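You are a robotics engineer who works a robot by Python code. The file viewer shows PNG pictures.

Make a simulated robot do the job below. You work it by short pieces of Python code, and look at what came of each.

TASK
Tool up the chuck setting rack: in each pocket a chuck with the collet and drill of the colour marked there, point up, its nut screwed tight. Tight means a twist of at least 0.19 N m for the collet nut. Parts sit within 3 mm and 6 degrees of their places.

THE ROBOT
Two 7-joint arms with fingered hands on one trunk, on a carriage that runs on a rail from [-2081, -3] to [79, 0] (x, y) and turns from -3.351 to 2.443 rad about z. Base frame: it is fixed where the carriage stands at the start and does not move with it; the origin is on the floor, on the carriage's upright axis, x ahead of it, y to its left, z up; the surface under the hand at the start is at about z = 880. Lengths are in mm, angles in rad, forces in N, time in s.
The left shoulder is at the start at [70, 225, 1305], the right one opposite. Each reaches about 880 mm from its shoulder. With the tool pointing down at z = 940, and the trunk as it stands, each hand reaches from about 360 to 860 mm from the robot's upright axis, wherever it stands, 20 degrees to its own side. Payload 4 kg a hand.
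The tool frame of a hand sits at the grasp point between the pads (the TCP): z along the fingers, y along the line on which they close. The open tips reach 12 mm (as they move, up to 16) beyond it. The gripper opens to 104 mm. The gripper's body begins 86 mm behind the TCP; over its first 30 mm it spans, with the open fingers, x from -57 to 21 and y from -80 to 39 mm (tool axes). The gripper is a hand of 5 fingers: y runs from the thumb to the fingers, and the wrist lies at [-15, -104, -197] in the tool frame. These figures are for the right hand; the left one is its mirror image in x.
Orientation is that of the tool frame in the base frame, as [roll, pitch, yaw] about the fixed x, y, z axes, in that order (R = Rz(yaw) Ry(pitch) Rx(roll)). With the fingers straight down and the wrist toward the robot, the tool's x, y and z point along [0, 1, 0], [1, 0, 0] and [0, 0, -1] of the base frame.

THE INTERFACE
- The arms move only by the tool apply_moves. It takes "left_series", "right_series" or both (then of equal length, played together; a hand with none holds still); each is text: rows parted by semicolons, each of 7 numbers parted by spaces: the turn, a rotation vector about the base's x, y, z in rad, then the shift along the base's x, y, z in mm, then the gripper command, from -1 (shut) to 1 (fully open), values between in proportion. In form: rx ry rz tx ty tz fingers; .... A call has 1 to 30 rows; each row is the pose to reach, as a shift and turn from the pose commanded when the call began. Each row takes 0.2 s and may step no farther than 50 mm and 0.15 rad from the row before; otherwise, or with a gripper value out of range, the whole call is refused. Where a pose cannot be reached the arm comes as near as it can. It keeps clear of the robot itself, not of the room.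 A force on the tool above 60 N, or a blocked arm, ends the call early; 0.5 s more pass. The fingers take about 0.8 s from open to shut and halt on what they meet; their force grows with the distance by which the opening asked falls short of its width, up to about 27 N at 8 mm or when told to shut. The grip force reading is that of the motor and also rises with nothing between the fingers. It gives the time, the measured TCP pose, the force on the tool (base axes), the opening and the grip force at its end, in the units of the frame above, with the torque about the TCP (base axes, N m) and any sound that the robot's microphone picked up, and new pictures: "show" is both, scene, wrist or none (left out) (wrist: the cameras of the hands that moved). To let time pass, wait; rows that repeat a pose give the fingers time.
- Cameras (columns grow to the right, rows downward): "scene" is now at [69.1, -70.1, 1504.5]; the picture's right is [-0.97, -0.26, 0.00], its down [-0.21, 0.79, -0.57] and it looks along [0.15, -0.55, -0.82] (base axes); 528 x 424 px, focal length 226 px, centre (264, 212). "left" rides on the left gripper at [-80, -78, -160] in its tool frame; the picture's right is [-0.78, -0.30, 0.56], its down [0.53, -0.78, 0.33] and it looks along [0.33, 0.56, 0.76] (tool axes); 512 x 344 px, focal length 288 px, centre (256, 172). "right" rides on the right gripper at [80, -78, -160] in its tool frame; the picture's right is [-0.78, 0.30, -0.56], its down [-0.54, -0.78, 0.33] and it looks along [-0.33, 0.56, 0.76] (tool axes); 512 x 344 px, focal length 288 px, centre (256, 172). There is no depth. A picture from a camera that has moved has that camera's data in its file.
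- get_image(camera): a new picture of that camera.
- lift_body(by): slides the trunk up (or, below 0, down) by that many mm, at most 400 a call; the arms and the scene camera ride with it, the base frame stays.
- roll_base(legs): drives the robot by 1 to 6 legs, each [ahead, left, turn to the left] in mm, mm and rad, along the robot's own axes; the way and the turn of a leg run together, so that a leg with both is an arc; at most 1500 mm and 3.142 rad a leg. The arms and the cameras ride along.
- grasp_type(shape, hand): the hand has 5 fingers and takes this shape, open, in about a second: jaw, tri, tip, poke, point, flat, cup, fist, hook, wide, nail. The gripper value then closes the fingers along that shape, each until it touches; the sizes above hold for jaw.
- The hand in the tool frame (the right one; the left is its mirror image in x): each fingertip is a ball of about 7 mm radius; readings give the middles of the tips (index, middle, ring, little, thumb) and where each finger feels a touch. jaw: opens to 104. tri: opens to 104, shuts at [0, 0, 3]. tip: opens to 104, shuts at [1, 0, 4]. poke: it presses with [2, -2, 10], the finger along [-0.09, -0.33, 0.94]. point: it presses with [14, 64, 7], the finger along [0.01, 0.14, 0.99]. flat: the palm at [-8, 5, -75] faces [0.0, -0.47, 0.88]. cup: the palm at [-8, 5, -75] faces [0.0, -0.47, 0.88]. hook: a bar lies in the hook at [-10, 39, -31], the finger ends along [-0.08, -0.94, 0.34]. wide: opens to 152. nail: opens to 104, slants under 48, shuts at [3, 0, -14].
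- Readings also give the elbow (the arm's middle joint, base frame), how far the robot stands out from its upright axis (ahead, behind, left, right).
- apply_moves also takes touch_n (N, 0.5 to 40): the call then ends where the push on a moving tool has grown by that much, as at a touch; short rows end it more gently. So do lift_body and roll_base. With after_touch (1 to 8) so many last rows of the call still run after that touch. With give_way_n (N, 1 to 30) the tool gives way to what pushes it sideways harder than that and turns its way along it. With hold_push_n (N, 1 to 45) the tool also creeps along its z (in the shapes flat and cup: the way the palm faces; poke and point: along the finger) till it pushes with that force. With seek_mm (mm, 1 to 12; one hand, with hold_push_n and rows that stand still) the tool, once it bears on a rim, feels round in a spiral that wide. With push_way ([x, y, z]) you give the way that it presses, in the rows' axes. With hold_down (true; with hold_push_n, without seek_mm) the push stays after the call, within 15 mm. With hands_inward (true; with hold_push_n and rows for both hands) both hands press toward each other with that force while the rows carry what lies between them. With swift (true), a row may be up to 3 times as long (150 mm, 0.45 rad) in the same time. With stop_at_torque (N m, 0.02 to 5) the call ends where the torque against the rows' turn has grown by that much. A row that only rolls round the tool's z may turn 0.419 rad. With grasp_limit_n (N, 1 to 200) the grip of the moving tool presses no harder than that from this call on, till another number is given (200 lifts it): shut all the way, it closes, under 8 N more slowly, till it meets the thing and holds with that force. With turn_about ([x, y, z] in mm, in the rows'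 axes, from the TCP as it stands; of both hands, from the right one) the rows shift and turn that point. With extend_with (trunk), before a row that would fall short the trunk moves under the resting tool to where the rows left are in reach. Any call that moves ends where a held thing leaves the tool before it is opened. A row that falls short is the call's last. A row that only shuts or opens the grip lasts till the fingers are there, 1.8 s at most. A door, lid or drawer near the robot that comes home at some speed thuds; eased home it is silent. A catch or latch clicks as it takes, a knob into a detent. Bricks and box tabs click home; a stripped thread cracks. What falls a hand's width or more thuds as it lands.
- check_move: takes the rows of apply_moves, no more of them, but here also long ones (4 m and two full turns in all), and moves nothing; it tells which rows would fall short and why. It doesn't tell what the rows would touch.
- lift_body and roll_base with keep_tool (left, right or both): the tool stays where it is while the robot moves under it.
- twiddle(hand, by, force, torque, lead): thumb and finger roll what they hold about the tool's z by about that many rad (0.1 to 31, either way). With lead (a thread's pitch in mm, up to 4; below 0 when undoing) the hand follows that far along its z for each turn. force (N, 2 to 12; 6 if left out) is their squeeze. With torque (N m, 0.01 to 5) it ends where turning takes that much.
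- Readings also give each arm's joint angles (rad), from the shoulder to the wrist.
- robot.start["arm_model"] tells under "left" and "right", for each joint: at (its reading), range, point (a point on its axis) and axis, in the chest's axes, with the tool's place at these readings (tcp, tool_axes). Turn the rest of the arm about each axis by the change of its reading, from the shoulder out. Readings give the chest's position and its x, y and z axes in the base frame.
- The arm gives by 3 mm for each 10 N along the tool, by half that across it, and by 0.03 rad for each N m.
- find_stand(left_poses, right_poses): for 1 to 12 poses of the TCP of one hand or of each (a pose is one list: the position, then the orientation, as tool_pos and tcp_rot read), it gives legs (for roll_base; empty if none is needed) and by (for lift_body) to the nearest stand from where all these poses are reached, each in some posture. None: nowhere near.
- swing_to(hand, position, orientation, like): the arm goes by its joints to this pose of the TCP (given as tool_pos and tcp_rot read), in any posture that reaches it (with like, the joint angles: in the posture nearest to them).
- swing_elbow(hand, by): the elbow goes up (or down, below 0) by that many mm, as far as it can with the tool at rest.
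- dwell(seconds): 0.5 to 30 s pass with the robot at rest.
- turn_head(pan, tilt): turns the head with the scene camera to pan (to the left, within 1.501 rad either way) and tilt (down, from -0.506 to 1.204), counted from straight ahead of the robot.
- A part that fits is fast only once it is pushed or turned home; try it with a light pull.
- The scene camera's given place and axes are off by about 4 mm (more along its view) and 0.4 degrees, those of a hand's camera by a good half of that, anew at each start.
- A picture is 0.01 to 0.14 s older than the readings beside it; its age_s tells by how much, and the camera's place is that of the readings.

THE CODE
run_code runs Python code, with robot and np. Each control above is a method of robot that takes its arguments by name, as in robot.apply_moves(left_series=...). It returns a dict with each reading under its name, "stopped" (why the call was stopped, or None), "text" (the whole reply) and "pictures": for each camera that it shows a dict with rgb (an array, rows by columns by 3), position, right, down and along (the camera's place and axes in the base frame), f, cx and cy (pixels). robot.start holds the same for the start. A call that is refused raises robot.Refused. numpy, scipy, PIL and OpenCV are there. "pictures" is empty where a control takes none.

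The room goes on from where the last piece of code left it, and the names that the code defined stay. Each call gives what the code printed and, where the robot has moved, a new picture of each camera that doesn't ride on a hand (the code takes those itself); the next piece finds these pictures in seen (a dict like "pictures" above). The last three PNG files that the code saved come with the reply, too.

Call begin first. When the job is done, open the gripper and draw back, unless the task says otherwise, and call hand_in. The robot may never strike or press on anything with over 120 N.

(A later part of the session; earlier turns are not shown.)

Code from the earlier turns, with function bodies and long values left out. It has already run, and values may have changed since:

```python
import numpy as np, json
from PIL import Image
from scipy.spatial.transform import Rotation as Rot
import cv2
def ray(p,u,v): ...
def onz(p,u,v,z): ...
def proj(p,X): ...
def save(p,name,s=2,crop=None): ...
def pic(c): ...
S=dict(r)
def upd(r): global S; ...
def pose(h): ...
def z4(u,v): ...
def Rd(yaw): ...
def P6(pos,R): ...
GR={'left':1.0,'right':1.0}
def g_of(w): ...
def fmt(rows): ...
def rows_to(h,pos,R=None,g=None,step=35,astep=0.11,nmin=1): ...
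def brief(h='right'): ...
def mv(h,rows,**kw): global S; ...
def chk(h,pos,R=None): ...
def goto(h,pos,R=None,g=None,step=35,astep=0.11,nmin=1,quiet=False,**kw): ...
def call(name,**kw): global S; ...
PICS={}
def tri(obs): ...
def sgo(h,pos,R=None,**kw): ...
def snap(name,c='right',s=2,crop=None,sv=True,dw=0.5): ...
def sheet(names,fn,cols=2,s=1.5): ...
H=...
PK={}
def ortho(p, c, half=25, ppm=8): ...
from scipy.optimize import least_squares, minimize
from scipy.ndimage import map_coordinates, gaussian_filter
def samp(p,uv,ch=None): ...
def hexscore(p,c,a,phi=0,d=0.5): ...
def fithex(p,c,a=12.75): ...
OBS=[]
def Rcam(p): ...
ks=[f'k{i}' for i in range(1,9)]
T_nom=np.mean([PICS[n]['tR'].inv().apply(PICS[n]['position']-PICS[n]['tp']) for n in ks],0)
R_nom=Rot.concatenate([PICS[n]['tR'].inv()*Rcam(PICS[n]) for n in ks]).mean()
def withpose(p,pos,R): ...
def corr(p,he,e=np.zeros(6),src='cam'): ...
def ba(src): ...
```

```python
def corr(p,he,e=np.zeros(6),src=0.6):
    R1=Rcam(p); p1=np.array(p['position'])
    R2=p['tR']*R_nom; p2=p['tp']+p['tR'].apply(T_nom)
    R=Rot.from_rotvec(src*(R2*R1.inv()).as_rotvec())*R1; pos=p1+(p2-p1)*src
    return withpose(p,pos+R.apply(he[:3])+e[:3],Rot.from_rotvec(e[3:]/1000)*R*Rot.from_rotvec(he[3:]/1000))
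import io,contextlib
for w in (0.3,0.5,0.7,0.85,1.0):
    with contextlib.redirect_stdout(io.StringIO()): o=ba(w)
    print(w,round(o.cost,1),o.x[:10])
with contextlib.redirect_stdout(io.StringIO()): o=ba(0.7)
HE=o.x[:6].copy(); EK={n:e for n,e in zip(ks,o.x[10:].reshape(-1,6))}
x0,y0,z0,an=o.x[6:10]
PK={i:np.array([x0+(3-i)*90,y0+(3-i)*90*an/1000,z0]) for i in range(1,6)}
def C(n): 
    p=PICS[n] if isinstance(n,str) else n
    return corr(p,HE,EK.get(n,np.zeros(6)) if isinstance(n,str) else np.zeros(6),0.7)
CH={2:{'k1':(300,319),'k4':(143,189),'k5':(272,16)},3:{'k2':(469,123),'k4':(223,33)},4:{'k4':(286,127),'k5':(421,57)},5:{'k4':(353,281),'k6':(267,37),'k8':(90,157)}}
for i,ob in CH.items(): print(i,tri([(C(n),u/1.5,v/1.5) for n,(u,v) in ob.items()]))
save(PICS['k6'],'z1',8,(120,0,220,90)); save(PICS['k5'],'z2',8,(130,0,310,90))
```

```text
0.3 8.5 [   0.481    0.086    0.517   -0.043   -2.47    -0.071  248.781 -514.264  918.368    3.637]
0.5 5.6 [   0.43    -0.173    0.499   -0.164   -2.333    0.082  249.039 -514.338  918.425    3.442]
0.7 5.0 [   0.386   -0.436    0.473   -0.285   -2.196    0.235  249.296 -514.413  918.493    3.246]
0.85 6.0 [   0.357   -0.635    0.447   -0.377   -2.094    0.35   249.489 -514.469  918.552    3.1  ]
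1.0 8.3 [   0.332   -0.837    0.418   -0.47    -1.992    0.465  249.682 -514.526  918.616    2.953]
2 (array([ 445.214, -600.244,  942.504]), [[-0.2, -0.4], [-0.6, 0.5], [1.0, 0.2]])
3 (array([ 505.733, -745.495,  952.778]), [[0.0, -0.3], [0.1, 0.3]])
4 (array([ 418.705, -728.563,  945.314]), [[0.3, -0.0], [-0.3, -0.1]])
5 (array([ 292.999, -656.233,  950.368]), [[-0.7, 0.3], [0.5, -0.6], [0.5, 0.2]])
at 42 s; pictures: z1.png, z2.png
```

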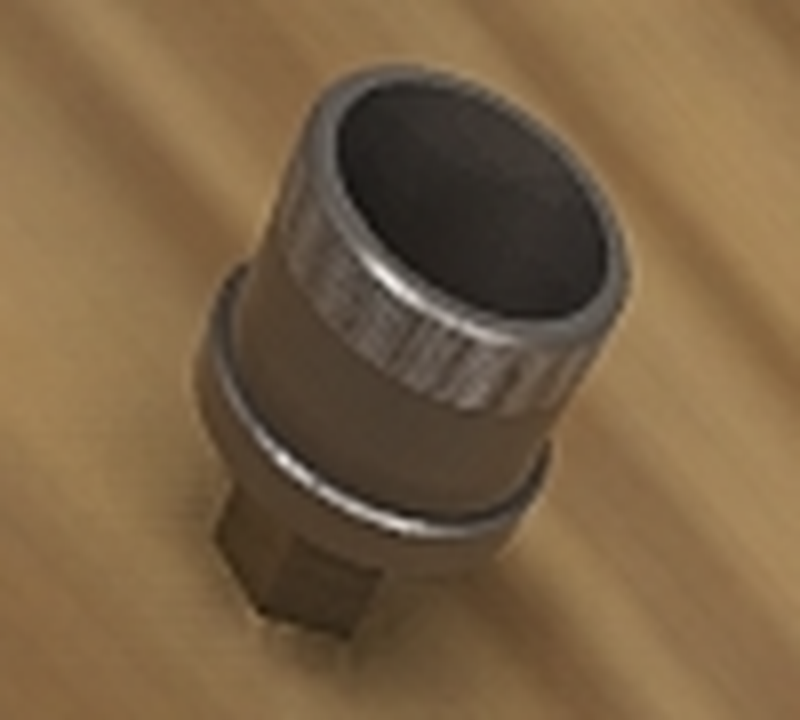

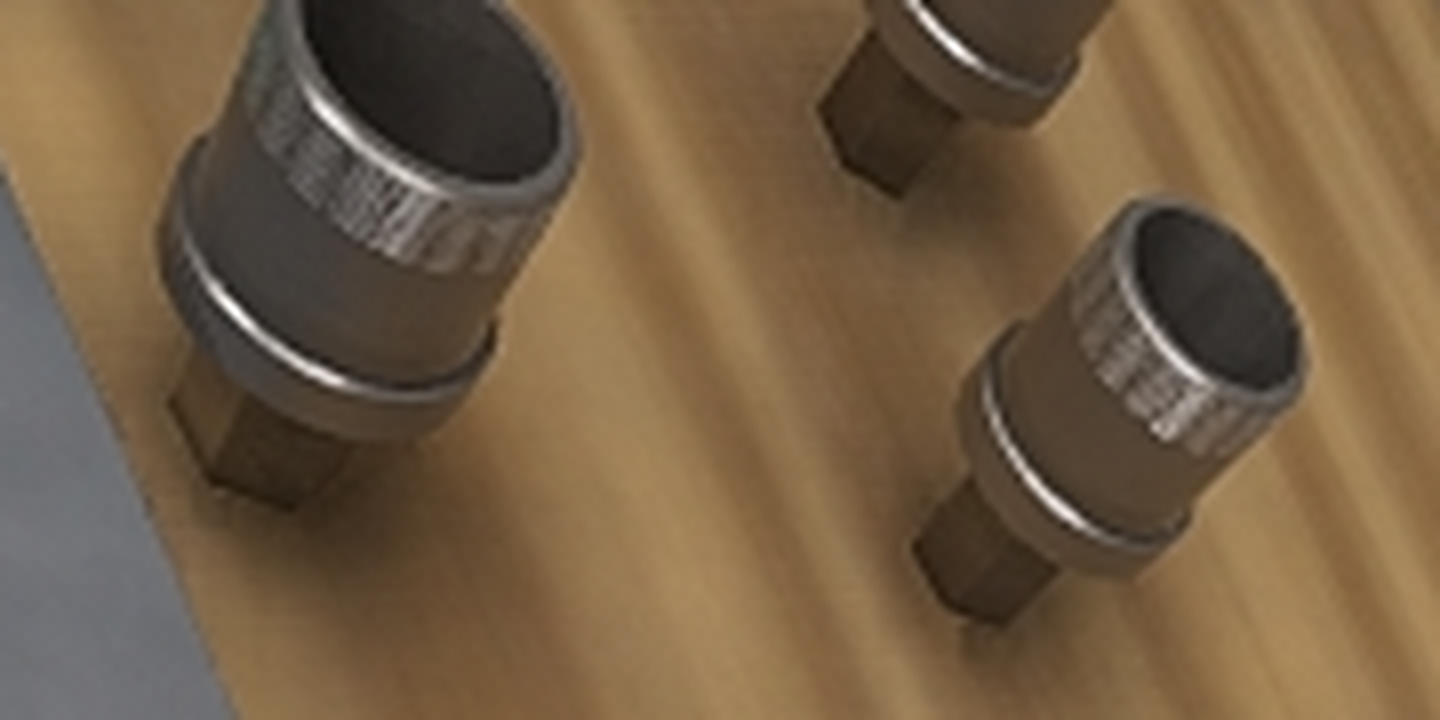

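```python
def circ(c,r,n=48,ax=None,a0=0,a1=2*np.pi):
    t=np.linspace(a0,a1,n,endpoint=(a1-a0<6.28))
    P=np.stack([np.cos(t),np.sin(t),0*t],1)*r
    if ax is not None:
        ax=np.array(ax,float)/np.linalg.norm(ax); v=np.cross([0,0,1],ax); s=np.linalg.norm(v)
        if s>1e-9: P=Rot.from_rotvec(v/s*np.arctan2(s,ax[2])).apply(P)
    return P+np.array(c,float)
def edges(p,uv,nrm,w,pol,fn=None):
    s=np.arange(-w-0.75,w+0.76,0.25)
    V=samp(p,uv[:,None,:]+s[None,:,None]*nrm[:,None,:])
    if fn is not None: G=fn(V); D=(G[:,6:]-G[:,:-6])*pol
    elif pol==0: D=np.linalg.norm(V[:,6:]-V[:,:-6],axis=-1)
    else: G=V.mean(-1); D=(G[:,6:]-G[:,:-6])*pol
    ss=s[3:-3]; k=D.argmax(1); st=D.max(1)
    kk=np.clip(k,1,len(ss)-2); i=np.arange(len(k))
    a,b,c_=D[i,kk-1],D[i,kk],D[i,kk+1]; den=a-2*b+c_
    off=np.where(np.abs(den)>1e-6,0.5*(a-c_)/np.where(np.abs(den)>1e-6,den,1),0).clip(-1,1)
    t=ss[kk]+off*0.25
    E=uv+t[:,None]*nrm
    ok=(k>0)&(k<len(ss)-1)&(st>6)&(E[:,0]>2)&(E[:,0]<p['rgb'].shape[1]-2)&(E[:,1]>2)&(E[:,1]<p['rgb'].shape[0]-2)
    return E,ok
def fitcirc(ps,c,r,pol=1,fixz=False,fixr=False,ws=(4,2.5,1.5,1.2),fn=None,arc=(0,2*np.pi),verbose=True,n=60):
    x=np.r_[c,r].astype(float); free=[0,1]+([] if fixz else [2])+([] if fixr else [3])
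    for w in ws:
        D=[]
        for p in ps:
            uv=proj(p,circ(x[:3],x[3],n,None,*arc)); uv2=proj(p,circ(x[:3],x[3],n,None,arc[0]+0.01,arc[1]+0.01))
            T=uv2-uv; N=np.stack([T[:,1],-T[:,0]],1); N/=np.linalg.norm(N,axis=1)[:,None]
            N*=np.sign(((uv-proj(p,x[:3]))*N).sum(1))[:,None]
            E,ok=edges(p,uv,N,w,pol,fn); D.append((p,E,N,ok))
        def f(y):
            xx=x.copy(); xx[free]=y
            return np.concatenate([((proj(p,circ(xx[:3],xx[3],n,None,*arc))-E)*N).sum(1)[ok] for p,E,N,ok in D])
        o=least_squares(f,x[free],loss='cauchy',f_scale=0.4 if w<2 else 1); x[free]=o.x
    if verbose: print('  circ',x,'n',len(o.fun),'mad',round(float(np.median(np.abs(o.fun))),2))
    return x
def overlay(p,curves,center=None,half=50,s=6,bright=1.0):
    uv=proj(p,center) if len(center)==3 else np.array(center)
    u0,v0=int(uv[0]-half),int(uv[1]-half)
    im=Image.fromarray(p['rgb']).crop((u0,v0,u0+2*half,v0+2*half)).resize((2*half*s,2*half*s),Image.LANCZOS)
    a=np.array(im)
    if bright!=1: a=(255*(a/255.)**(1/bright)).astype(np.uint8)
    cols=[(255,0,0),(0,255,0),(0,160,255),(255,255,0),(255,0,255),(0,255,255)]
    for j,P in enumerate(curves):
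        q=(proj(p,P)-[u0,v0])*s
        for pt in q: cv2.circle(a,(int(pt[0]),int(pt[1])),1,cols[j%6],-1)
    return a
CK={}
for i,ob in CH.items():
    ps=[C(n) for n in ob]
    X=np.mean([onz(C(n),u/1.5,v/1.5,948) for n,(u,v) in ob.items()],0)
    CK[i]=fitcirc(ps,X,17,pol=1)
    for q in ps: fitcirc([q],CK[i][:3],CK[i][3],fixr=True,ws=(2,1.5))
```

```text
circ [ 440.5   -597.201  950.536   16.464] n 147 mad 0.09
  circ [ 440.54  -597.042  950.84    16.464] n 60 mad 0.07
  circ [ 440.409 -597.266  950.424   16.464] n 56 mad 0.07
  circ [ 439.203 -595.922  951.907   16.464] n 38 mad 0.18
  circ [ 506.585 -749.512  951.578   16.626] n 109 mad 0.2
  circ [ 504.858 -741.437  956.442   16.626] n 60 mad 0.35
  circ [ 506.942 -750.304  950.679   16.626] n 59 mad 0.22
  circ [ 413.455 -724.098  951.285   17.612] n 107 mad 0.24
  circ [ 412.78  -721.771  953.903   17.612] n 55 mad 0.21
  circ [ 422.137 -737.329  942.486   17.612] n 59 mad 0.26
  circ [ 291.659 -656.058  950.82    16.439] n 155 mad 0.13
  circ [ 291.835 -655.471  951.891   16.439] n 59 mad 0.13
  circ [ 291.215 -655.55   951.295   16.439] n 52 mad 0.15
  circ [ 291.919 -656.192  950.48    16.439] n 58 mad 0.08
at 42 s; pictures: none, as the robot has not moved
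```

```python
for i,ob in CH.items():
    print(i)
    L=[]
    for n,(u,v) in ob.items():
        L.append(fitcirc([C(n)],onz(C(n),u/1.5,v/1.5,950.7),16.45,fixr=True,fixz=True,ws=(3,2,1.5,1.2)))
    CK[i]=np.mean(L,0)
def hexp(c,af,phi,n=8):
    R=af/2/np.cos(np.pi/6); V=[np.array([R*np.cos(phi+np.pi/6+k*np.pi/3),R*np.sin(phi+np.pi/6+k*np.pi/3),0]) for k in range(7)]
    return np.concatenate([np.linspace(V[k],V[k+1],n,endpoint=False) for k in range(6)])+c
# hex corners on the table
def zc(u,v,x0,y0,s=8): return (x0+u/s,y0+v/s)
for z in (878,880,882):
  print('z',z)
  for i,n,x0,L in [(5,'k6',120,[(215,535),(262,615),(348,638)]),(2,'k5',130,[(170,403),(210,478),(292,508)]),(4,'k5',130,[(913,548),(948,610),(1003,627)]),(3,'k5',130,[(817,105),(840,165),(898,197)])]:
    P=np.array([onz(C(n),*zc(u,v,x0,0),z) for u,v in L])[:,:2]-CK[i][:2]
    e=np.diff(P,axis=0)
    print(i,np.linalg.norm(P,axis=1),np.degrees(np.arctan2(P[:,1],P[:,0])),np.linalg.norm(e,axis=1),np.degrees(np.arctan2(e[:,1],e[:,0]))%60)
```

```text
2
  circ [ 440.565 -597.106  950.7     16.45 ] n 60 mad 0.08
  circ [ 440.333 -597.135  950.7     16.45 ] n 58 mad 0.08
  circ [ 440.402 -597.069  950.7     16.45 ] n 29 mad 0.1
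3
  circ [ 507.102 -751.074  950.7     16.45 ] n 52 mad 0.26
  circ [ 506.843 -750.18   950.7     16.45 ] n 50 mad 0.16
4
  circ [ 414.809 -724.54   950.7     16.45 ] n 46 mad 0.23
  circ [ 415.151 -724.913  950.7     16.45 ] n 58 mad 0.28
5
  circ [ 291.595 -656.214  950.7     16.45 ] n 50 mad 0.11
  circ [ 291.492 -656.079  950.7     16.45 ] n 48 mad 0.09
  circ [ 291.849 -656.068  950.7     16.45 ] n 59 mad 0.09
z 878
5 [11.63   9.994 11.122] [ 33.114 106.6   174.988] [13.003 11.904] [45.645 46.299]
2 [11.752  9.417 10.396] [  51.476  122.125 -164.962] [12.388 11.8  ] [5.646 4.755]
4 [10.789  9.957 11.313] [  56.177  131.814 -160.013] [12.737 11.973] [ 6.953 10.516]
3 [12.361 10.167 10.212] [  40.861  113.295 -168.689] [13.427 12.827] [54.653  2.147]
z 880
5 [11.856 11.659 12.074] [ 41.626 108.199 167.889] [12.907 11.816] [45.645 46.299]
2 [11.888 11.21  11.529] [  60.846  125.097 -172.913] [12.296 11.713] [5.646 4.755]
4 [12.038 12.388 11.954] [  67.152  129.476 -172.104] [12.643 11.885] [ 6.953 10.516]
3 [12.726 13.09  11.912] [ 54.919 117.065 178.079] [13.328 12.732] [54.653  2.147]
z 882
5 [12.331 13.331 13.183] [ 49.651 109.398 161.904] [12.811 11.729] [45.645 46.299]
2 [12.33  13.025 12.842] [  69.774  127.245 -179.344] [12.205 11.626] [5.646 4.755]
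4 [13.64  14.834 13.062] [ 75.812 127.907 177.442] [12.549 11.797] [ 6.953 10.516]
3 [13.793 16.05  14.078] [ 67.492 119.453 168.521] [13.229 12.638] [54.653  2.147]
at 42 s; pictures: none, as the robot has not moved
```

```python
def grip(w,h='right',n=1,**kw):
    g=g_of(w) if w>0 else -1
    return mv(h,[[0,0,0,0,0,0,g]]*n,**kw)
ims=[]
for sh in ('tri','tip','nail'):
    call('grasp_type',shape=sh,hand='right'); GR['right']=1
    print(sh,S['right_grip_width'],S['right_fingertips'])
    for w in (70,48,38,10):
        grip(w); print('  ',w,S['right_grip_width'],S['right_fingertips'])
        if w in(38,10): ims.append(pic('right')['rgb'])
sheet(ims,'sh1',2,1.3)
```

```text
tri 101.9 [[7.5, 57.7, 3.4], [-9.9, 59.3, 3.9], [-25.0, -7.2, -49.8], [-36.5, -9.2, -55.6], [0.3, -59.0, 2.3]]
   70 71.6 [[8.5, 41.7, 4.6], [-9.1, 40.2, 3.7], [-25.1, -7.2, -54.9], [-36.3, -7.6, -61.7], [-0.3, -42.0, 3.1]]
   48 47.5 [[8.7, 30.4, 3.9], [-9.0, 30.9, 2.5], [-24.8, -7.4, -56.4], [-35.5, -7.9, -61.2], [0.5, -31.9, 3.5]]
   38 37.6 [[9.7, 25.0, 3.9], [-8.6, 25.6, 2.5], [-24.8, -7.4, -56.4], [-37.0, -7.6, -62.0], [0.1, -24.9, 2.1]]
   10 10.7 [[8.7, 5.2, 2.3], [-9.1, 5.9, 0.8], [-25.7, -7.6, -59.0], [-36.3, -7.4, -64.6], [1.2, -2.6, -1.7]]
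tip 91.7 [[0.8, 57.7, 2.3], [-8.6, -3.0, -46.0], [-25.7, -7.6, -56.3], [-37.1, -7.4, -62.3], [-1.1, -59.0, 1.9]]
   70 74.4 [[0.1, 42.0, 4.9], [-9.1, -3.0, -47.5], [-24.9, -6.6, -54.3], [-35.8, -8.5, -62.1], [0.3, -43.8, 2.7]]
   48 47.6 [[-0.1, 31.3, 4.6], [-9.1, -3.0, -47.5], [-24.9, -6.6, -54.3], [-35.8, -9.0, -62.8], [-0.3, -32.4, 2.5]]
   38 35.7 [[-0.4, 25.8, 3.8], [-9.1, -3.0, -47.5], [-24.9, -6.6, -54.3], [-35.8, -8.2, -60.9], [0.5, -26.5, 2.7]]
   10 11.9 [[1.0, 9.1, 3.7], [-8.3, -4.2, -48.3], [-24.9, -6.6, -54.3], [-37.1, -8.4, -62.3], [-0.4, -10.9, 2.2]]
nail 99.9 [[0.1, 55.0, 3.1], [-8.3, -4.2, -48.3], [-24.9, -6.6, -54.3], [-37.1, -8.4, -62.3], [-0.6, -58.8, 1.7]]
   70 70.8 [[0.0, 41.7, 3.7], [-9.2, -3.7, -47.1], [-24.9, -6.6, -54.3], [-35.8, -8.6, -62.7], [0.0, -42.8, 2.1]]
   48 42.0 [[1.3, 24.3, -13.7], [-8.1, -3.0, -49.0], [-25.5, -6.5, -57.4], [-36.2, -8.1, -63.9], [1.0, -25.1, -12.5]]
   38 37.7 [[1.9, 26.0, -13.0], [-8.8, -3.8, -48.2], [-24.8, -7.7, -56.1], [-36.6, -7.8, -61.7], [0.8, -26.2, -14.8]]
   10 9.8 [[3.4, 12.3, -13.9], [-8.9, -3.8, -46.9], [-24.8, -7.7, -56.1], [-36.6, -7.1, -62.0], [3.2, -12.8, -15.1]]
at 60 s; pictures: scene, sh1.png
```

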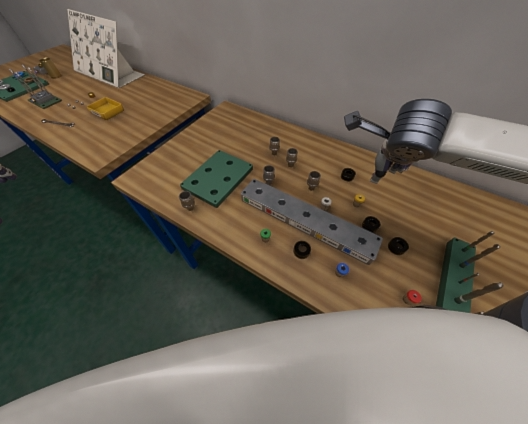

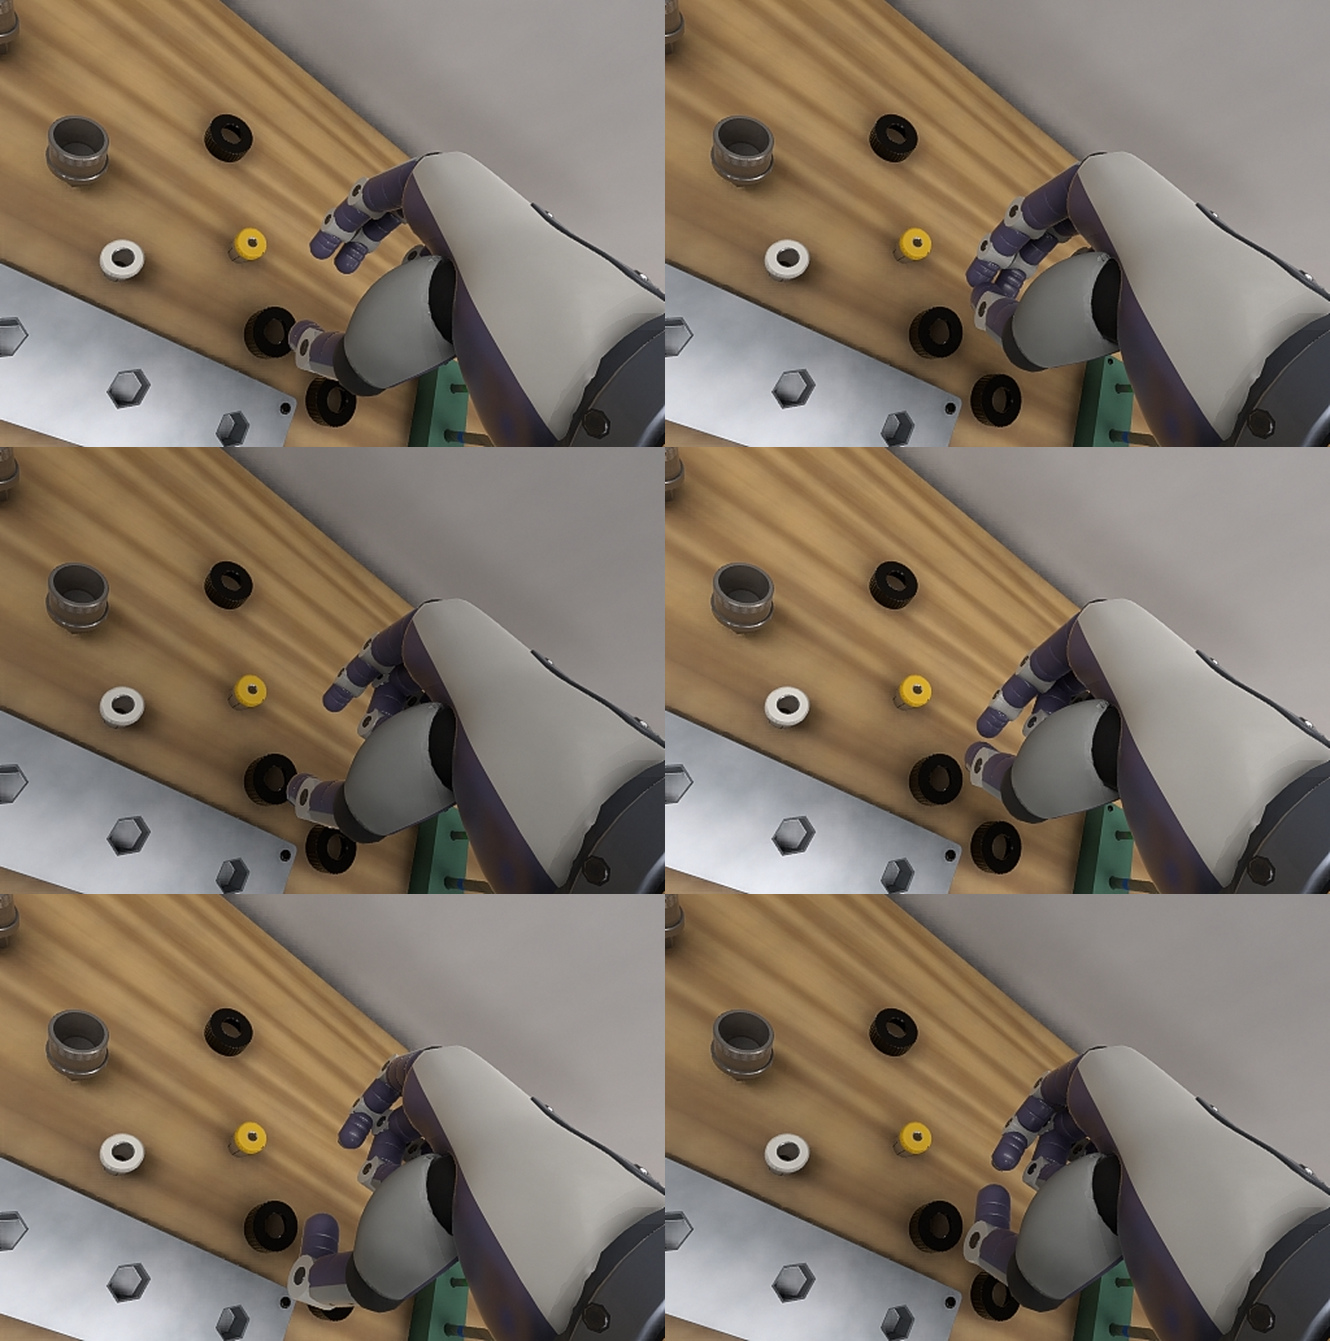

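```python
call('grasp_type',shape='tri',hand='right'); GR['right']=1
def fine(pos,R,h='right',tol=0.7,atol=0.006,it=3,**kw):
    for k in range(it):
        call('dwell',seconds=0.5)
        p,Rr=pose(h)
        if np.linalg.norm(p-pos)<tol and (R*Rr.inv()).magnitude()<atol: return
        goto(h,pos,R,quiet=True,**kw)
    call('dwell',seconds=0.5)
def look(name,**kw):
    snap(name,sv=False,**kw); return C(name)
def go(pos,R,**kw):
    r=sgo('right',pos,R,quiet=True,**kw)
    if S['right_elbow'][2]<1150: print('LOW ELBOW',S['right_elbow'])
    return r
c=CK[5]; R=Rd(0.8)
go([c[0],c[1],1010],R,g=g_of(64)); fine([c[0],c[1],985],R); brief()
q=look('t'); x=fitcirc([q],c[:3],16.45,fixr=True,fixz=True,ws=(3,2,1.2))
save(q,'t',2)
```

```text
t=67.2 pos=[289.9, -656.9, 984.2] rot=[3.138, 0.007, 0.803] F=[-0.2, -0.5, 0.4] T=[0.0, 0.01, -0.02] w=65.2 gf=0.1 stop=None {}
  circ [ 290.881 -656.479  950.7     16.45 ] n 60 mad 0.07
at 68 s; pictures: scene, t.png
```

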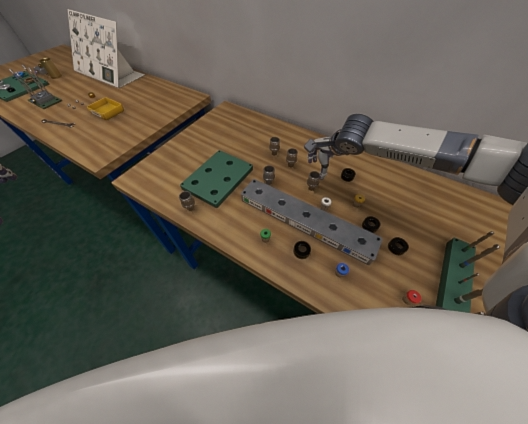

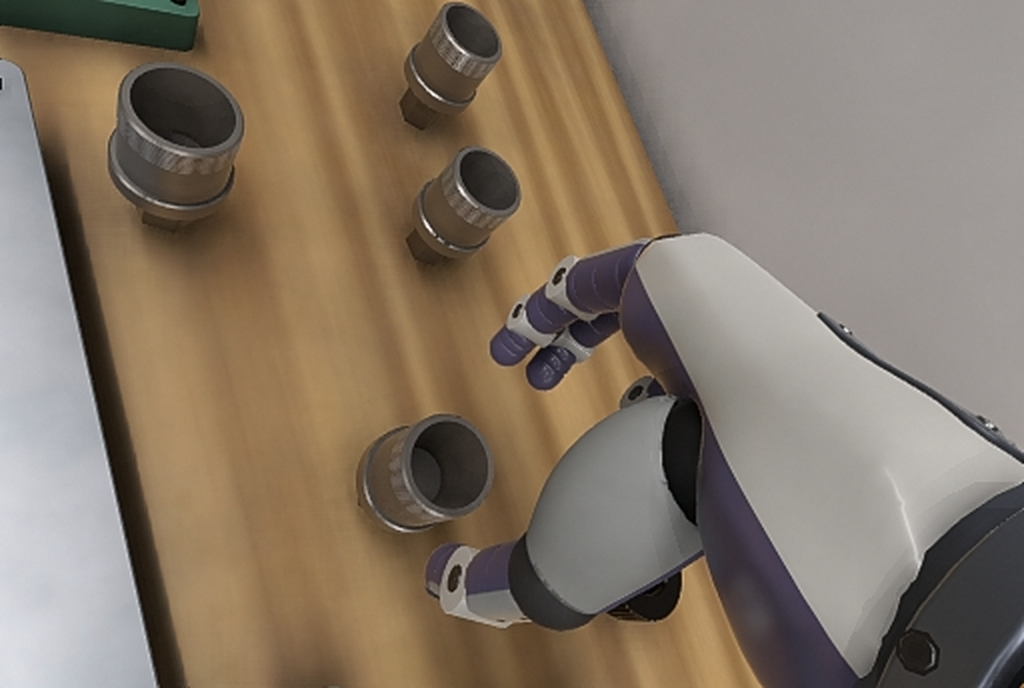

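```python
def toolcam(p):
    # the picture with its camera pose given in the tool frame
    return withpose(p,T_nom+R_nom.apply(HE[:3]),R_nom*Rot.from_rotvec(HE[3:]/1000))
def rimtool(p,guess,r=16.45,**kw):
    return fitcirc([toolcam(p)],guess,r,fixr=True,verbose=False,**kw)[:3]
cum=np.zeros(3)
for d in [(0,0,0),(0,0,0),(1,0,0),(1,0,0),(1,0,0),(-1,0,0),(-1,0,0),(0,1,0),(0,1,0),(0,-1,0),(0,0,-5),(0,0,5)]:
    mv('right',[[0,0,0,*d,GR['right']]]); cum+=d
    q=look('t'); p0,R0=pose('right')
    x=rimtool(q,R0.inv().apply(c[:3]-p0),ws=(3,2,1.2))
    print(cum,S['right_tool_pos'],S['right_tcp_rot'],'vis tcp',c[:3]-R0.apply(x))
```

```text
[0. 0. 0.] [289.9, -657.0, 984.3] [3.138, 0.007, 0.803] vis tcp [ 290.663 -656.575  984.741]
[0. 0. 0.] [289.9, -657.0, 984.3] [3.138, 0.007, 0.803] vis tcp [ 290.692 -656.523  984.769]
[1. 0. 0.] [292.5, -656.9, 985.5] [3.138, 0.007, 0.803] vis tcp [ 292.134 -656.775  984.897]
[2. 0. 0.] [293.6, -656.8, 985.7] [3.14, 0.007, 0.803] vis tcp [ 292.997 -656.386  984.7  ]
[3. 0. 0.] [293.7, -656.8, 985.7] [3.14, 0.007, 0.803] vis tcp [ 293.086 -656.262  984.835]
[2. 0. 0.] [293.7, -656.8, 985.8] [3.14, 0.007, 0.803] vis tcp [ 293.063 -656.319  984.787]
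[1. 0. 0.] [292.8, -656.3, 984.3] [3.14, 0.007, 0.803] vis tcp [ 292.254 -656.862  984.789]
[1. 1. 0.] [290.9, -655.7, 985.3] [3.14, 0.007, 0.803] vis tcp [ 291.638 -655.982  984.74 ]
[1. 2. 0.] [293.1, -653.5, 985.7] [3.14, 0.007, 0.803] vis tcp [ 291.869 -654.71   984.564]
[1. 1. 0.] [292.1, -655.7, 985.4] [3.14, 0.007, 0.802] vis tcp [ 291.717 -655.887  984.875]
[ 1.  1. -5.] [290.5, -654.7, 980.7] [3.14, 0.006, 0.804] vis tcp [ 291.034 -655.128  979.579]
[1. 1. 0.] [294.1, -655.3, 984.2] [3.14, 0.006, 0.804] vis tcp [ 292.538 -655.358  984.493]
at 79 s; pictures: scene
```

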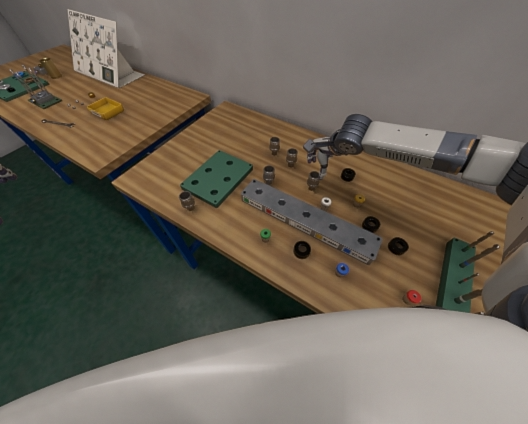

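```python
CMD={}
def sync(h='right'):
    CMD[h]=pose(h)
def blend(h='right',a=0.3):
    p,R=pose(h); pc,Rc=CMD[h]
    if np.linalg.norm(p-pc)>4 or (R*Rc.inv()).magnitude()>0.025: CMD[h]=(p,R)
    else: CMD[h]=(pc+a*(p-pc),Rot.from_rotvec(a*(R*Rc.inv()).as_rotvec())*Rc)
sync('right'); sync('left')
def rows_to(h,pos,R=None,g=None,step=35,astep=0.11,nmin=1):
    p0,R0=CMD[h]
    d=np.array(pos,float)-p0
    rv=np.zeros(3) if R is None else (R*R0.inv()).as_rotvec()
    n=max(nmin,int(np.ceil(np.linalg.norm(d)/step)),int(np.ceil(np.linalg.norm(rv)/astep)))
    g=GR[h] if g is None else g
    return [list(rv*(i+1)/n)+list(d*(i+1)/n)+[g] for i in range(n)]
LOG=[]
def mv(h,rows,**kw):
    global S
    r=robot.apply_moves(**{h+'_series':fmt(rows)},**kw)
    S={k:v for k,v in r.items() if k!='pictures'}
    GR[h]=rows[-1][6]; LOG.append(r['text'])
    extra=[l for l in r['text'].split('\n') if any(w in l.lower() for w in ('sound','heard','click','thud','crack','out of reach','slid','left the'))]
    if extra: print('  !!',extra)
    if r['stopped'] or any(k in kw for k in ('hold_push_n','give_way_n','turn_about')) or 'out of reach' in r['text']: sync(h)
    else:
        p,R=CMD[h]; CMD[h]=(p+np.array(rows[-1][3:6]),Rot.from_rotvec(rows[-1][:3])*R)
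    return r
def rel(d,rv=(0,0,0),h='right',n=None,step=20,g=None,**kw):
    d=np.array(d,float); rv=np.array(rv,float)
    n=n or max(1,int(np.ceil(np.linalg.norm(d)/step)),int(np.ceil(np.linalg.norm(rv)/0.11)))
    return mv(h,[list(rv*(i+1)/n)+list(d*(i+1)/n)+[GR[h] if g is None else g] for i in range(n)],**kw)
def look(name,**kw):
    snap(name,sv=False,**kw); blend(); return C(name)
def goto(h,pos,R=None,g=None,step=35,astep=0.11,nmin=1,quiet=False,**kw):
    while True:
        rows=rows_to(h,pos,R,g,step,astep,nmin)
        r=mv(h,rows[:30],**kw)
        if len(rows)<=30 or r['stopped']: break
    p1,R1=pose(h)
    e=np.linalg.norm(p1-pos); ea=0 if R is None else (R*R1.inv()).magnitude()
    if not quiet or r['stopped'] or e>5 or ea>0.03:
        brief(h)
        if e>5 or ea>0.03: print('  OFF by',e,ea)
    return r
def touches(h='right'):
    return [l for l in S['text'].split('\n') if 'touch' in l or 'feel' in l]
def center_on(c,r,want,it=3,tol=0.6,**kw):
    # c: circle centre (base). want: its wished x,y in the tool frame
    for k in range(it+1):
        q=look('t'); p0,R0=pose('right')
        x=fitcirc([q],c[:3],r,fixr=True,fixz=True,ws=(4,2.5,1.5,1.2),verbose=False,**kw)[:3]
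        # express in tool frame through the same camera pose
        Rq=Rcam(q); tc=toolcam(q); xt=Rcam(tc).apply(Rq.inv().apply(x-q['position']))+tc['position']
        e=R0.apply([xt[0]-want[0],xt[1]-want[1],0]); e[2]=0
        print('  in tool',xt,'base',x,'err',e[:2])
        if np.linalg.norm(e)<tol or k==it: return xt,x
        assert np.linalg.norm(e)<8
        rel(e)
go([c[0],c[1],960],R,step=15)
xt,x=center_on(c,16.45,(0,0.8))
rel([0,0,-22],step=8,touch_n=3); brief()
q=look('t'); save(q,'t',2); print(rimtool(q,[0,0.8,-12.7],ws=(3,2,1.2)))
```

```text
in tool [2.13  1.441 9.154] base [ 291.772 -655.806  950.7  ] err [1.947 1.076]
  in tool [-0.266  0.964  9.368] base [ 292.193 -656.191  950.7  ] err [-0.069 -0.305]
t=83.2 pos=[290.7, -654.5, 938.5] rot=[3.137, -0.003, 0.794] F=[-0.3, 0.0, -0.5] T=[-0.02, -0.05, 0.0] w=65.2 gf=0.0 stop=None {}
[  4.593  -3.565 -21.701]
at 84 s; pictures: scene, t.png
```

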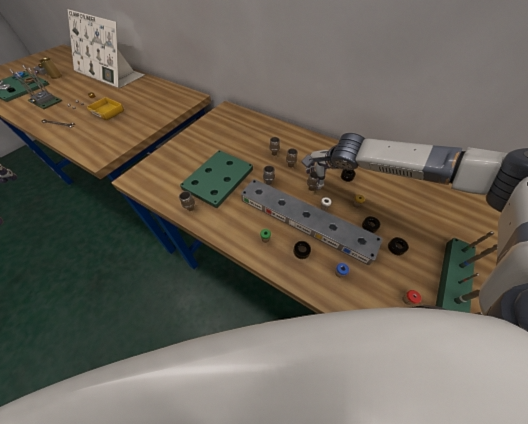

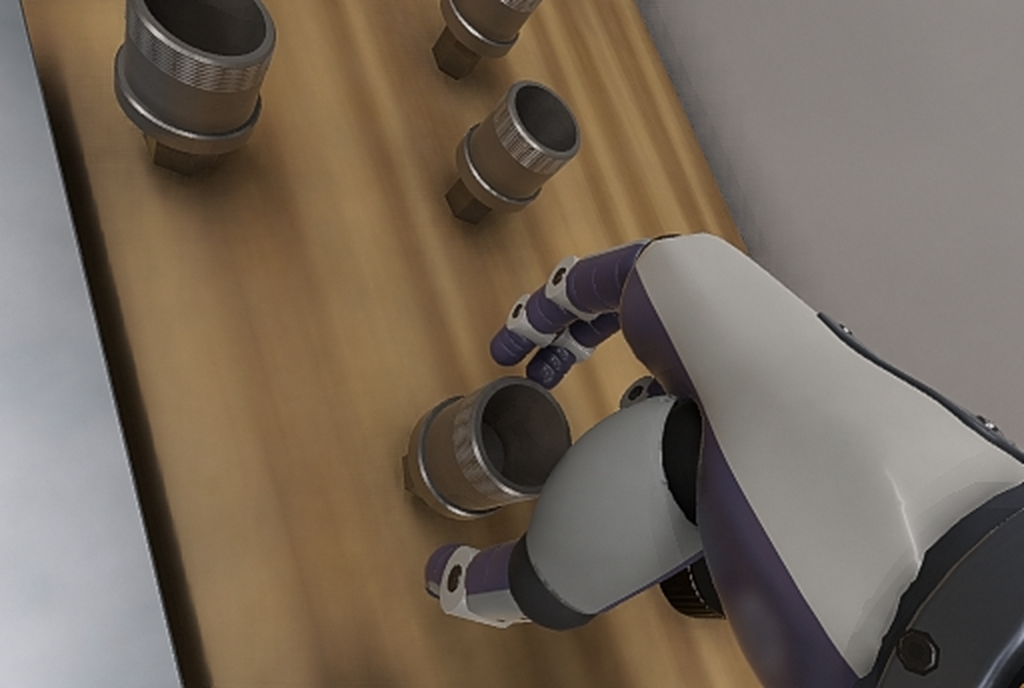

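```python
print(rimtool(q,[0,0.8,-12.7],ws=(2,1.2),fixz=True))
grip(46)
r=grip(0,grasp_limit_n=5); brief(); print(r['text'])
r=grip(0,grasp_limit_n=18,n=2); brief(); print(S['right_fingertips'])
q=look('t'); save(q,'t',2)
```

```text
[  0.461   0.031 -12.7  ]
t=86.5 pos=[291.2, -654.6, 938.6] rot=[3.137, -0.003, 0.794] F=[-0.1, -1.1, -0.2] T=[0.02, -0.04, -0.01] w=32.9 gf=4.8 stop=None {'right_touch': [[7.3, 18.4, 4.2], [-7.4, 18.9, 3.9], None, None, [-1.5, -17.7, 3.1]]}
t: 86.5
left_tool_pos: [708.9, -59.9, 1178.3]
left_tcp_rot: [3.139, -0.005, 0.993]
left_ft_force: [0.7, -1.1, -0.4]
left_mean force: [0.24, 0.16, 0.0]
left_torque: [-0.01, -0.02, -0.01]
left_grip_width: 103.7
left_grasp_force: 0.0
left_shape: jaw
left_fingertips: [[-6.0, 57.8, 2.3], [11.2, 58.5, 4.2], [27.4, 60.1, 0.2], [43.1, 57.4, -19.0], [-0.6, -58.7, 1.2]]
left_joint angles: [1.642, 1.527, -1.422, 2.103, -1.93, 1.314, -2.311]
left_elbow: [553.5, 314.4, 1316.0]
right_tool_pos: [291.2, -654.6, 938.6]
right_tcp_rot: [3.137, -0.003, 0.794]
right_ft_force: [-0.1, -1.1, -0.2]
right_mean force: [0.28, -0.26, 0.0]
right_torque: [0.02, -0.04, -0.01]
right_grip_width: 32.9
right_grasp_force: 4.8
right_shape: tri
right_fingertips: [[8.5, 24.1, 3.6], [-8.0, 25.2, 3.6], [-25.8, -6.8, -59.9], [-35.5, -6.2, -66.2], [-0.2, -23.8, 2.7]]
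right_touch: [[7.3, 18.4, 4.2], [-7.4, 18.9, 3.9], -, -, [-1.5, -17.7, 3.1]]
right_joint angles: [1.241, 0.96, -1.63, 1.602, 0.819, -0.785, 0.953]
right_elbow: [-92.1, -538.1, 1238.2]
right joints allow a turn about the tool's z of: [2.618, -0.349]
trunk travel left (down, up): [-802.0, 138.0]
robot x, y, heading: [74.4, -1.6, -0.804]
stands out: [683.0, 1736.0, 631.0, 1801.0]
chest position: [74.6, -0.1, 1308.4]
chest axes: [[0.6936, -0.7204, 0.0], [0.7204, 0.6936, -0.0001], [0.0001, 0.0, 1.0]]
head pan, tilt: [-0.202, 0.948]
t=87.4 pos=[289.9, -655.4, 938.7] rot=[3.138, -0.005, 0.796] F=[0.6, -0.2, 0.1] T=[-0.04, -0.03, -0.01] w=30.8 gf=18.2 stop=None {'right_touch': [[8.1, 18.4, 3.8], [-8.2, 19.9, 4.6], None, None, [-0.3, -17.9, 3.0]]}
[[8.9, 22.4, 4.5], [-9.9, 23.6, 4.1], [-24.7, -4.7, -64.7], [-37.7, -5.7, -70.3], [0.2, -23.3, 2.6]]
at 88 s; pictures: scene, t.png
```

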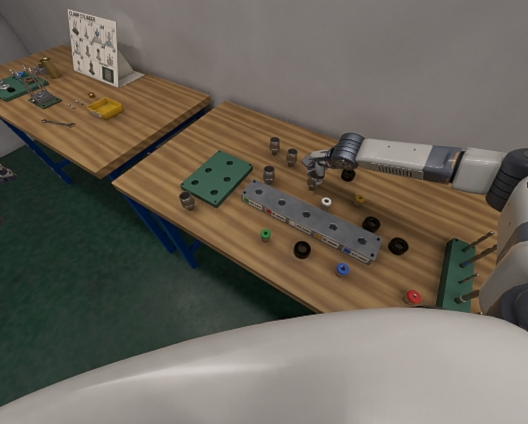

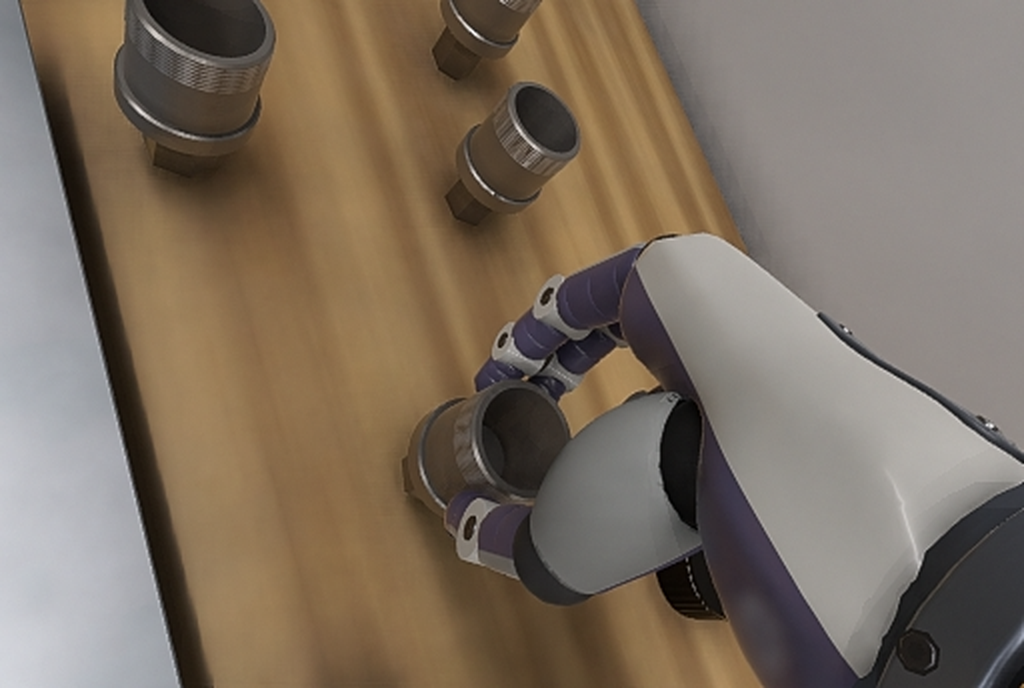

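```python
PICS['g5']=PICS['t']
rel([0,0,16],step=8); rel([0,0,64]); 
R=Rd(0.797+np.radians(-16))
go([PK[3][0],PK[3][1],1018],R)
q=look('h5'); brief(); save(q,'t',2)
def chuckmodel(c,phi,ztop=None):
    c=np.array(c[:3]); dz=lambda d:c-[0,0,d]
    return [circ(c,16.45),circ(c,19),circ(dz(38),22),circ(dz(46),22),hexp(dz(70.4),22,phi-np.pi/6)]
sheet([overlay(C(n),chuckmodel(CK[i],np.radians(a)),CK[i][:3]-[0,0,30],45,7,1.5) for n,i,a in [('k6',5,46),('g5',2,5)]],'z1',2,1)
```

```text
t=91.9 pos=[247.3, -515.8, 1018.8] rot=[-3.14, 0.004, 0.517] F=[0.8, 0.2, -4.2] T=[0.04, -0.02, -0.02] w=29.9 gf=18.2 stop=None {'right_touch': [[7.0, 18.2, 3.5], [-7.3, 19.6, 3.4], None, None, [-1.0, -17.8, 3.2]]}
at 92 s; pictures: scene, t.png, z1.png
```

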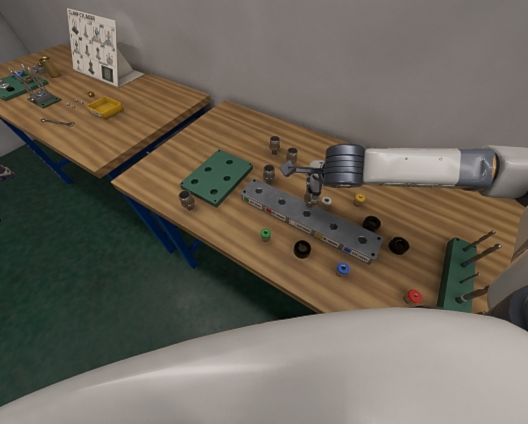

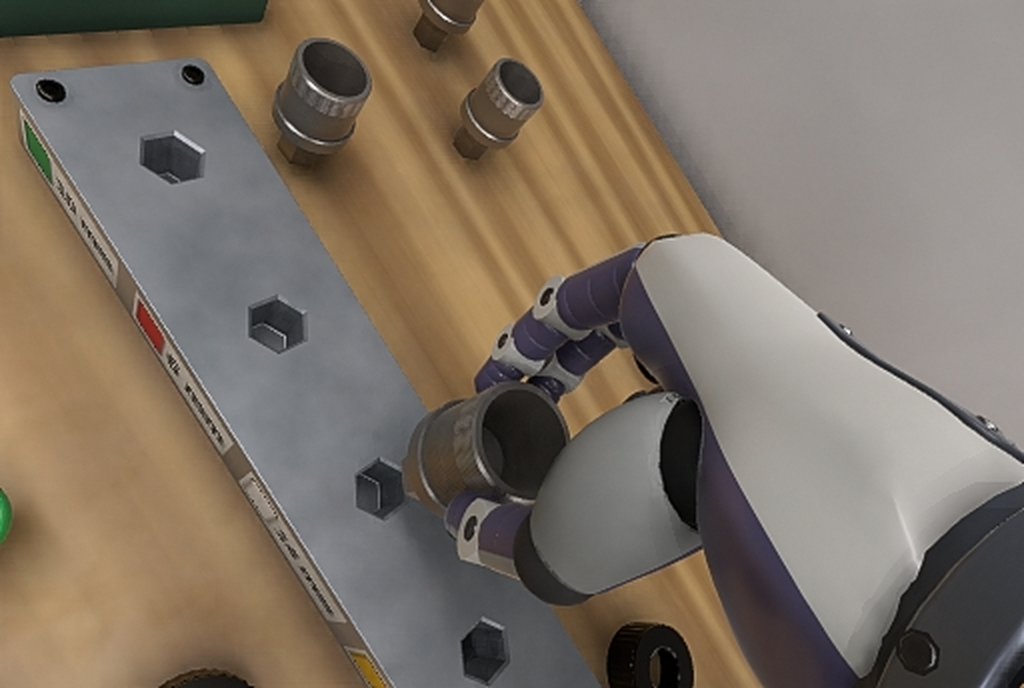

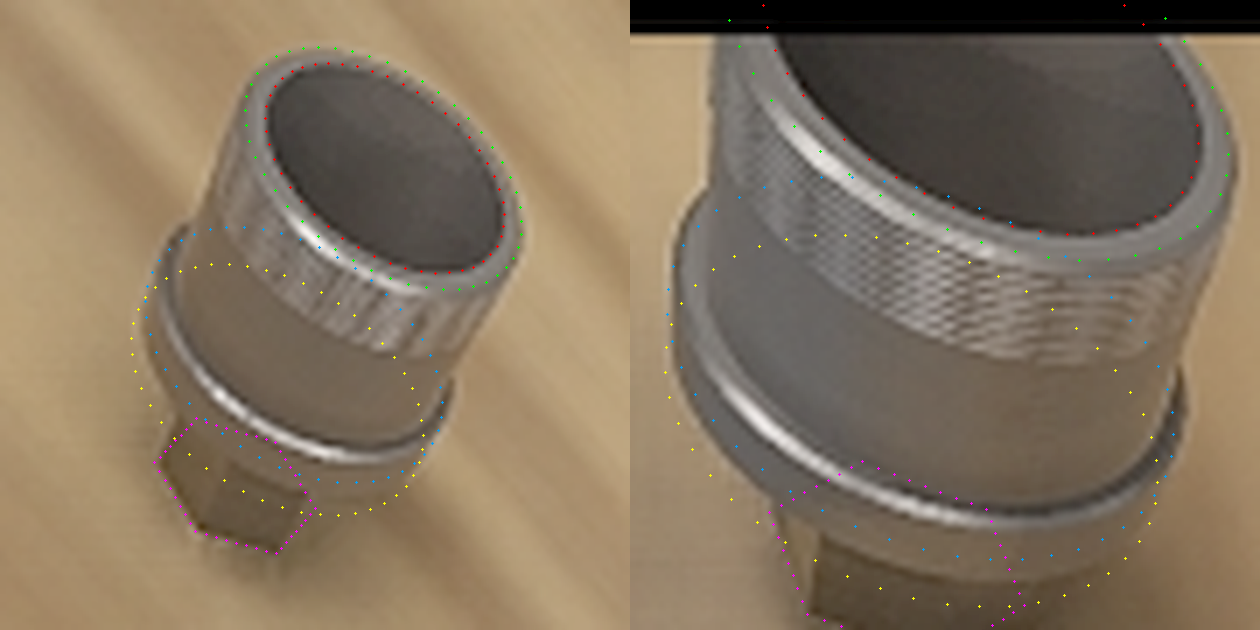

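```python
def totool(q,x):
    tc=toolcam(q); return Rcam(tc).apply(Rcam(q).inv().apply(np.array(x)-q['position']))+tc['position']
def tobase(q,xt):
    tc=toolcam(q); return Rcam(q).apply(Rcam(tc).inv().apply(np.array(xt)-tc['position']))+q['position']
def rackoff(q,ids,verbose=True):
    L=[]
    for i in ids:
        c2,a=fithex(q,PK[i],12.9); L.append(c2-PK[i])
        if verbose: print('  pocket',i,(c2-PK[i])[:2],round(a,2))
    return np.array(L)
off=rackoff(q,[1,2,3,4])
top=fitcirc([q],tobase(q,[0,0,-12.3]),16.45,fixr=True,fixz=True,ws=(3,2,1.2))[:3]
print(totool(q,top))
def chuckmodel(c,phi,sh=(0,0)):
    c=np.array(c[:3]); dz=lambda d:c-[0,0,d]+np.r_[sh,0]*d/70
    return [circ(c,16.45),circ(c,19.6),circ(dz(34.5),22.3),circ(dz(42),22.3),hexp(dz(70.4),22,phi-np.pi/6)]
sheet([overlay(q,chuckmodel(top,np.radians(30))+[hexp(PK[3]+off[2],25.8,0)],top-[0,0,35],60,8,1.5),overlay(C('k6'),chuckmodel(CK[5],np.radians(46)),CK[5][:3]-[0,0,30],40,12,1.5)],'z1',2,0.8)
```

```text
pocket 1 [-0.449 -0.441] 12.83
  pocket 2 [-0.509 -0.497] 12.99
  pocket 3 [-0.845 -0.714] 12.98
  pocket 4 [-1.476 -0.768] 12.72
  circ [ 247.335 -516.76  1031.016   16.45 ] n 47 mad 0.08
[ -0.667   1.064 -12.299]
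at 92 s; pictures: z1.png
```

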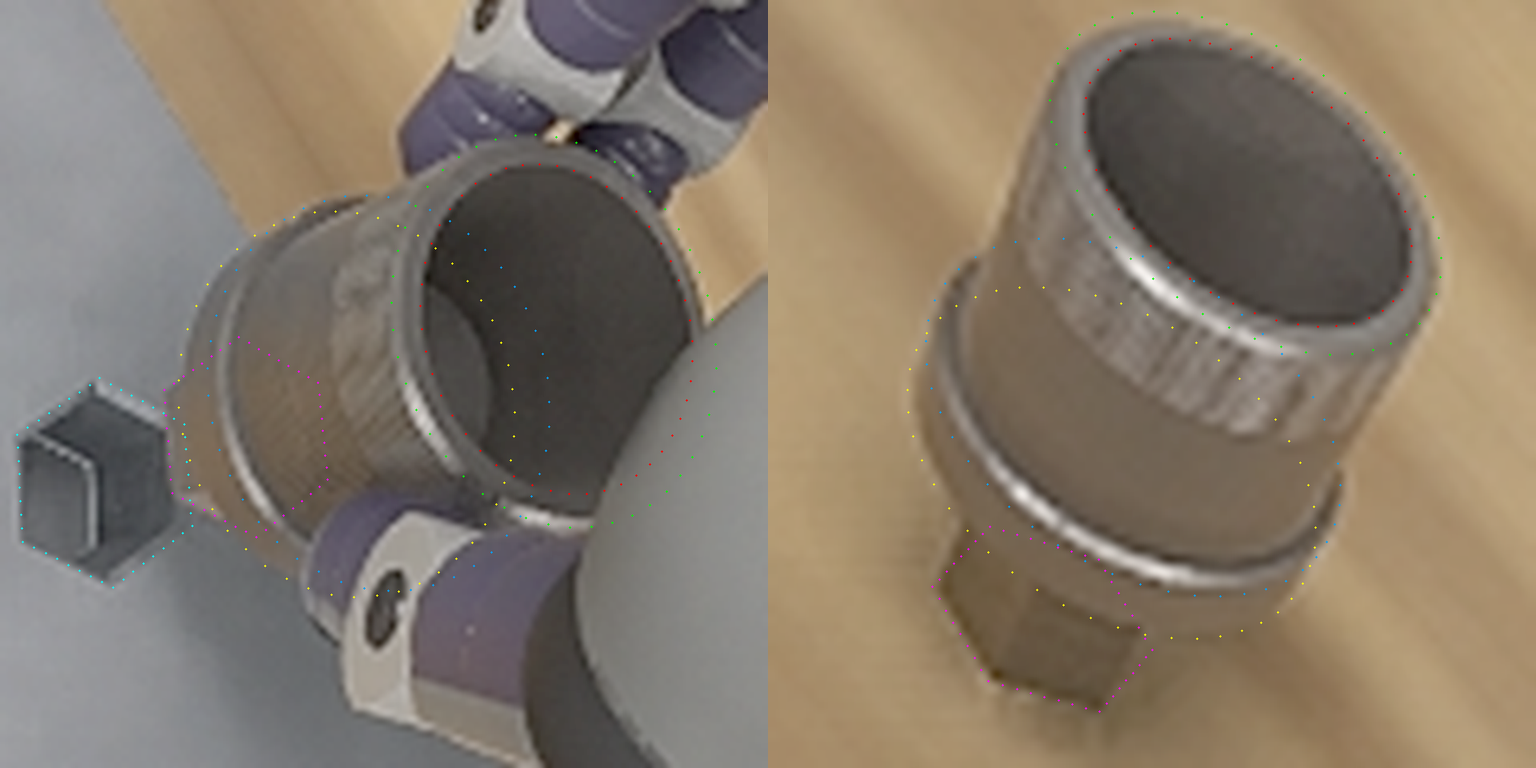

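```python
xt_top=totool(q,top)
d=PK[3]+off[2]-top; rel([d[0],d[1],-36])
for k in range(3):
    q=look('t'); o_=rackoff(q,[2],False)[0]
    hb=tobase(q,xt_top); d=PK[3]+o_-hb; d[2]=0; print(o_,hb,d)
    if np.linalg.norm(d)<0.6: break
    rel(d)
r=rel([0,0,-40],n=20,touch_n=5); brief()
q=look('t'); brief(); save(q,'t',2)
```

```text
[0.409 0.246 0.   ] [ 248.931 -514.634  993.118] [0.775 0.467 0.   ]
[ 0.424 -0.675  0.   ] [ 249.548 -514.612  994.88 ] [ 0.172 -0.475  0.   ]
t=98.9 pos=[252.1, -513.1, 948.9] rot=[-3.14, 0.004, 0.517] F=[0.2, -0.6, -1.4] T=[-0.01, -0.01, 0.04] w=29.9 gf=18.1 stop=stopped in row 20 (right hand): the force on the tool changed by as much as was asked; the commanded pose now lies on the row's line, as far along as the tool got {'right_touch': [[7.2, 18.1, 3.8], [-8.0, 19.2, 3.5], None, None, [-0.9, -18.2, 2.4]]}
t=99.4 pos=[252.1, -513.1, 948.9] rot=[-3.14, 0.004, 0.517] F=[0.2, 0.5, -2.2] T=[-0.01, -0.01, 0.0] w=29.9 gf=17.9 stop=None {'right_touch': [[8.0, 18.5, 4.0], [-7.9, 18.4, 3.8], None, None, [-0.2, -17.3, 2.8]]}
at 99 s; pictures: scene, t.png
```

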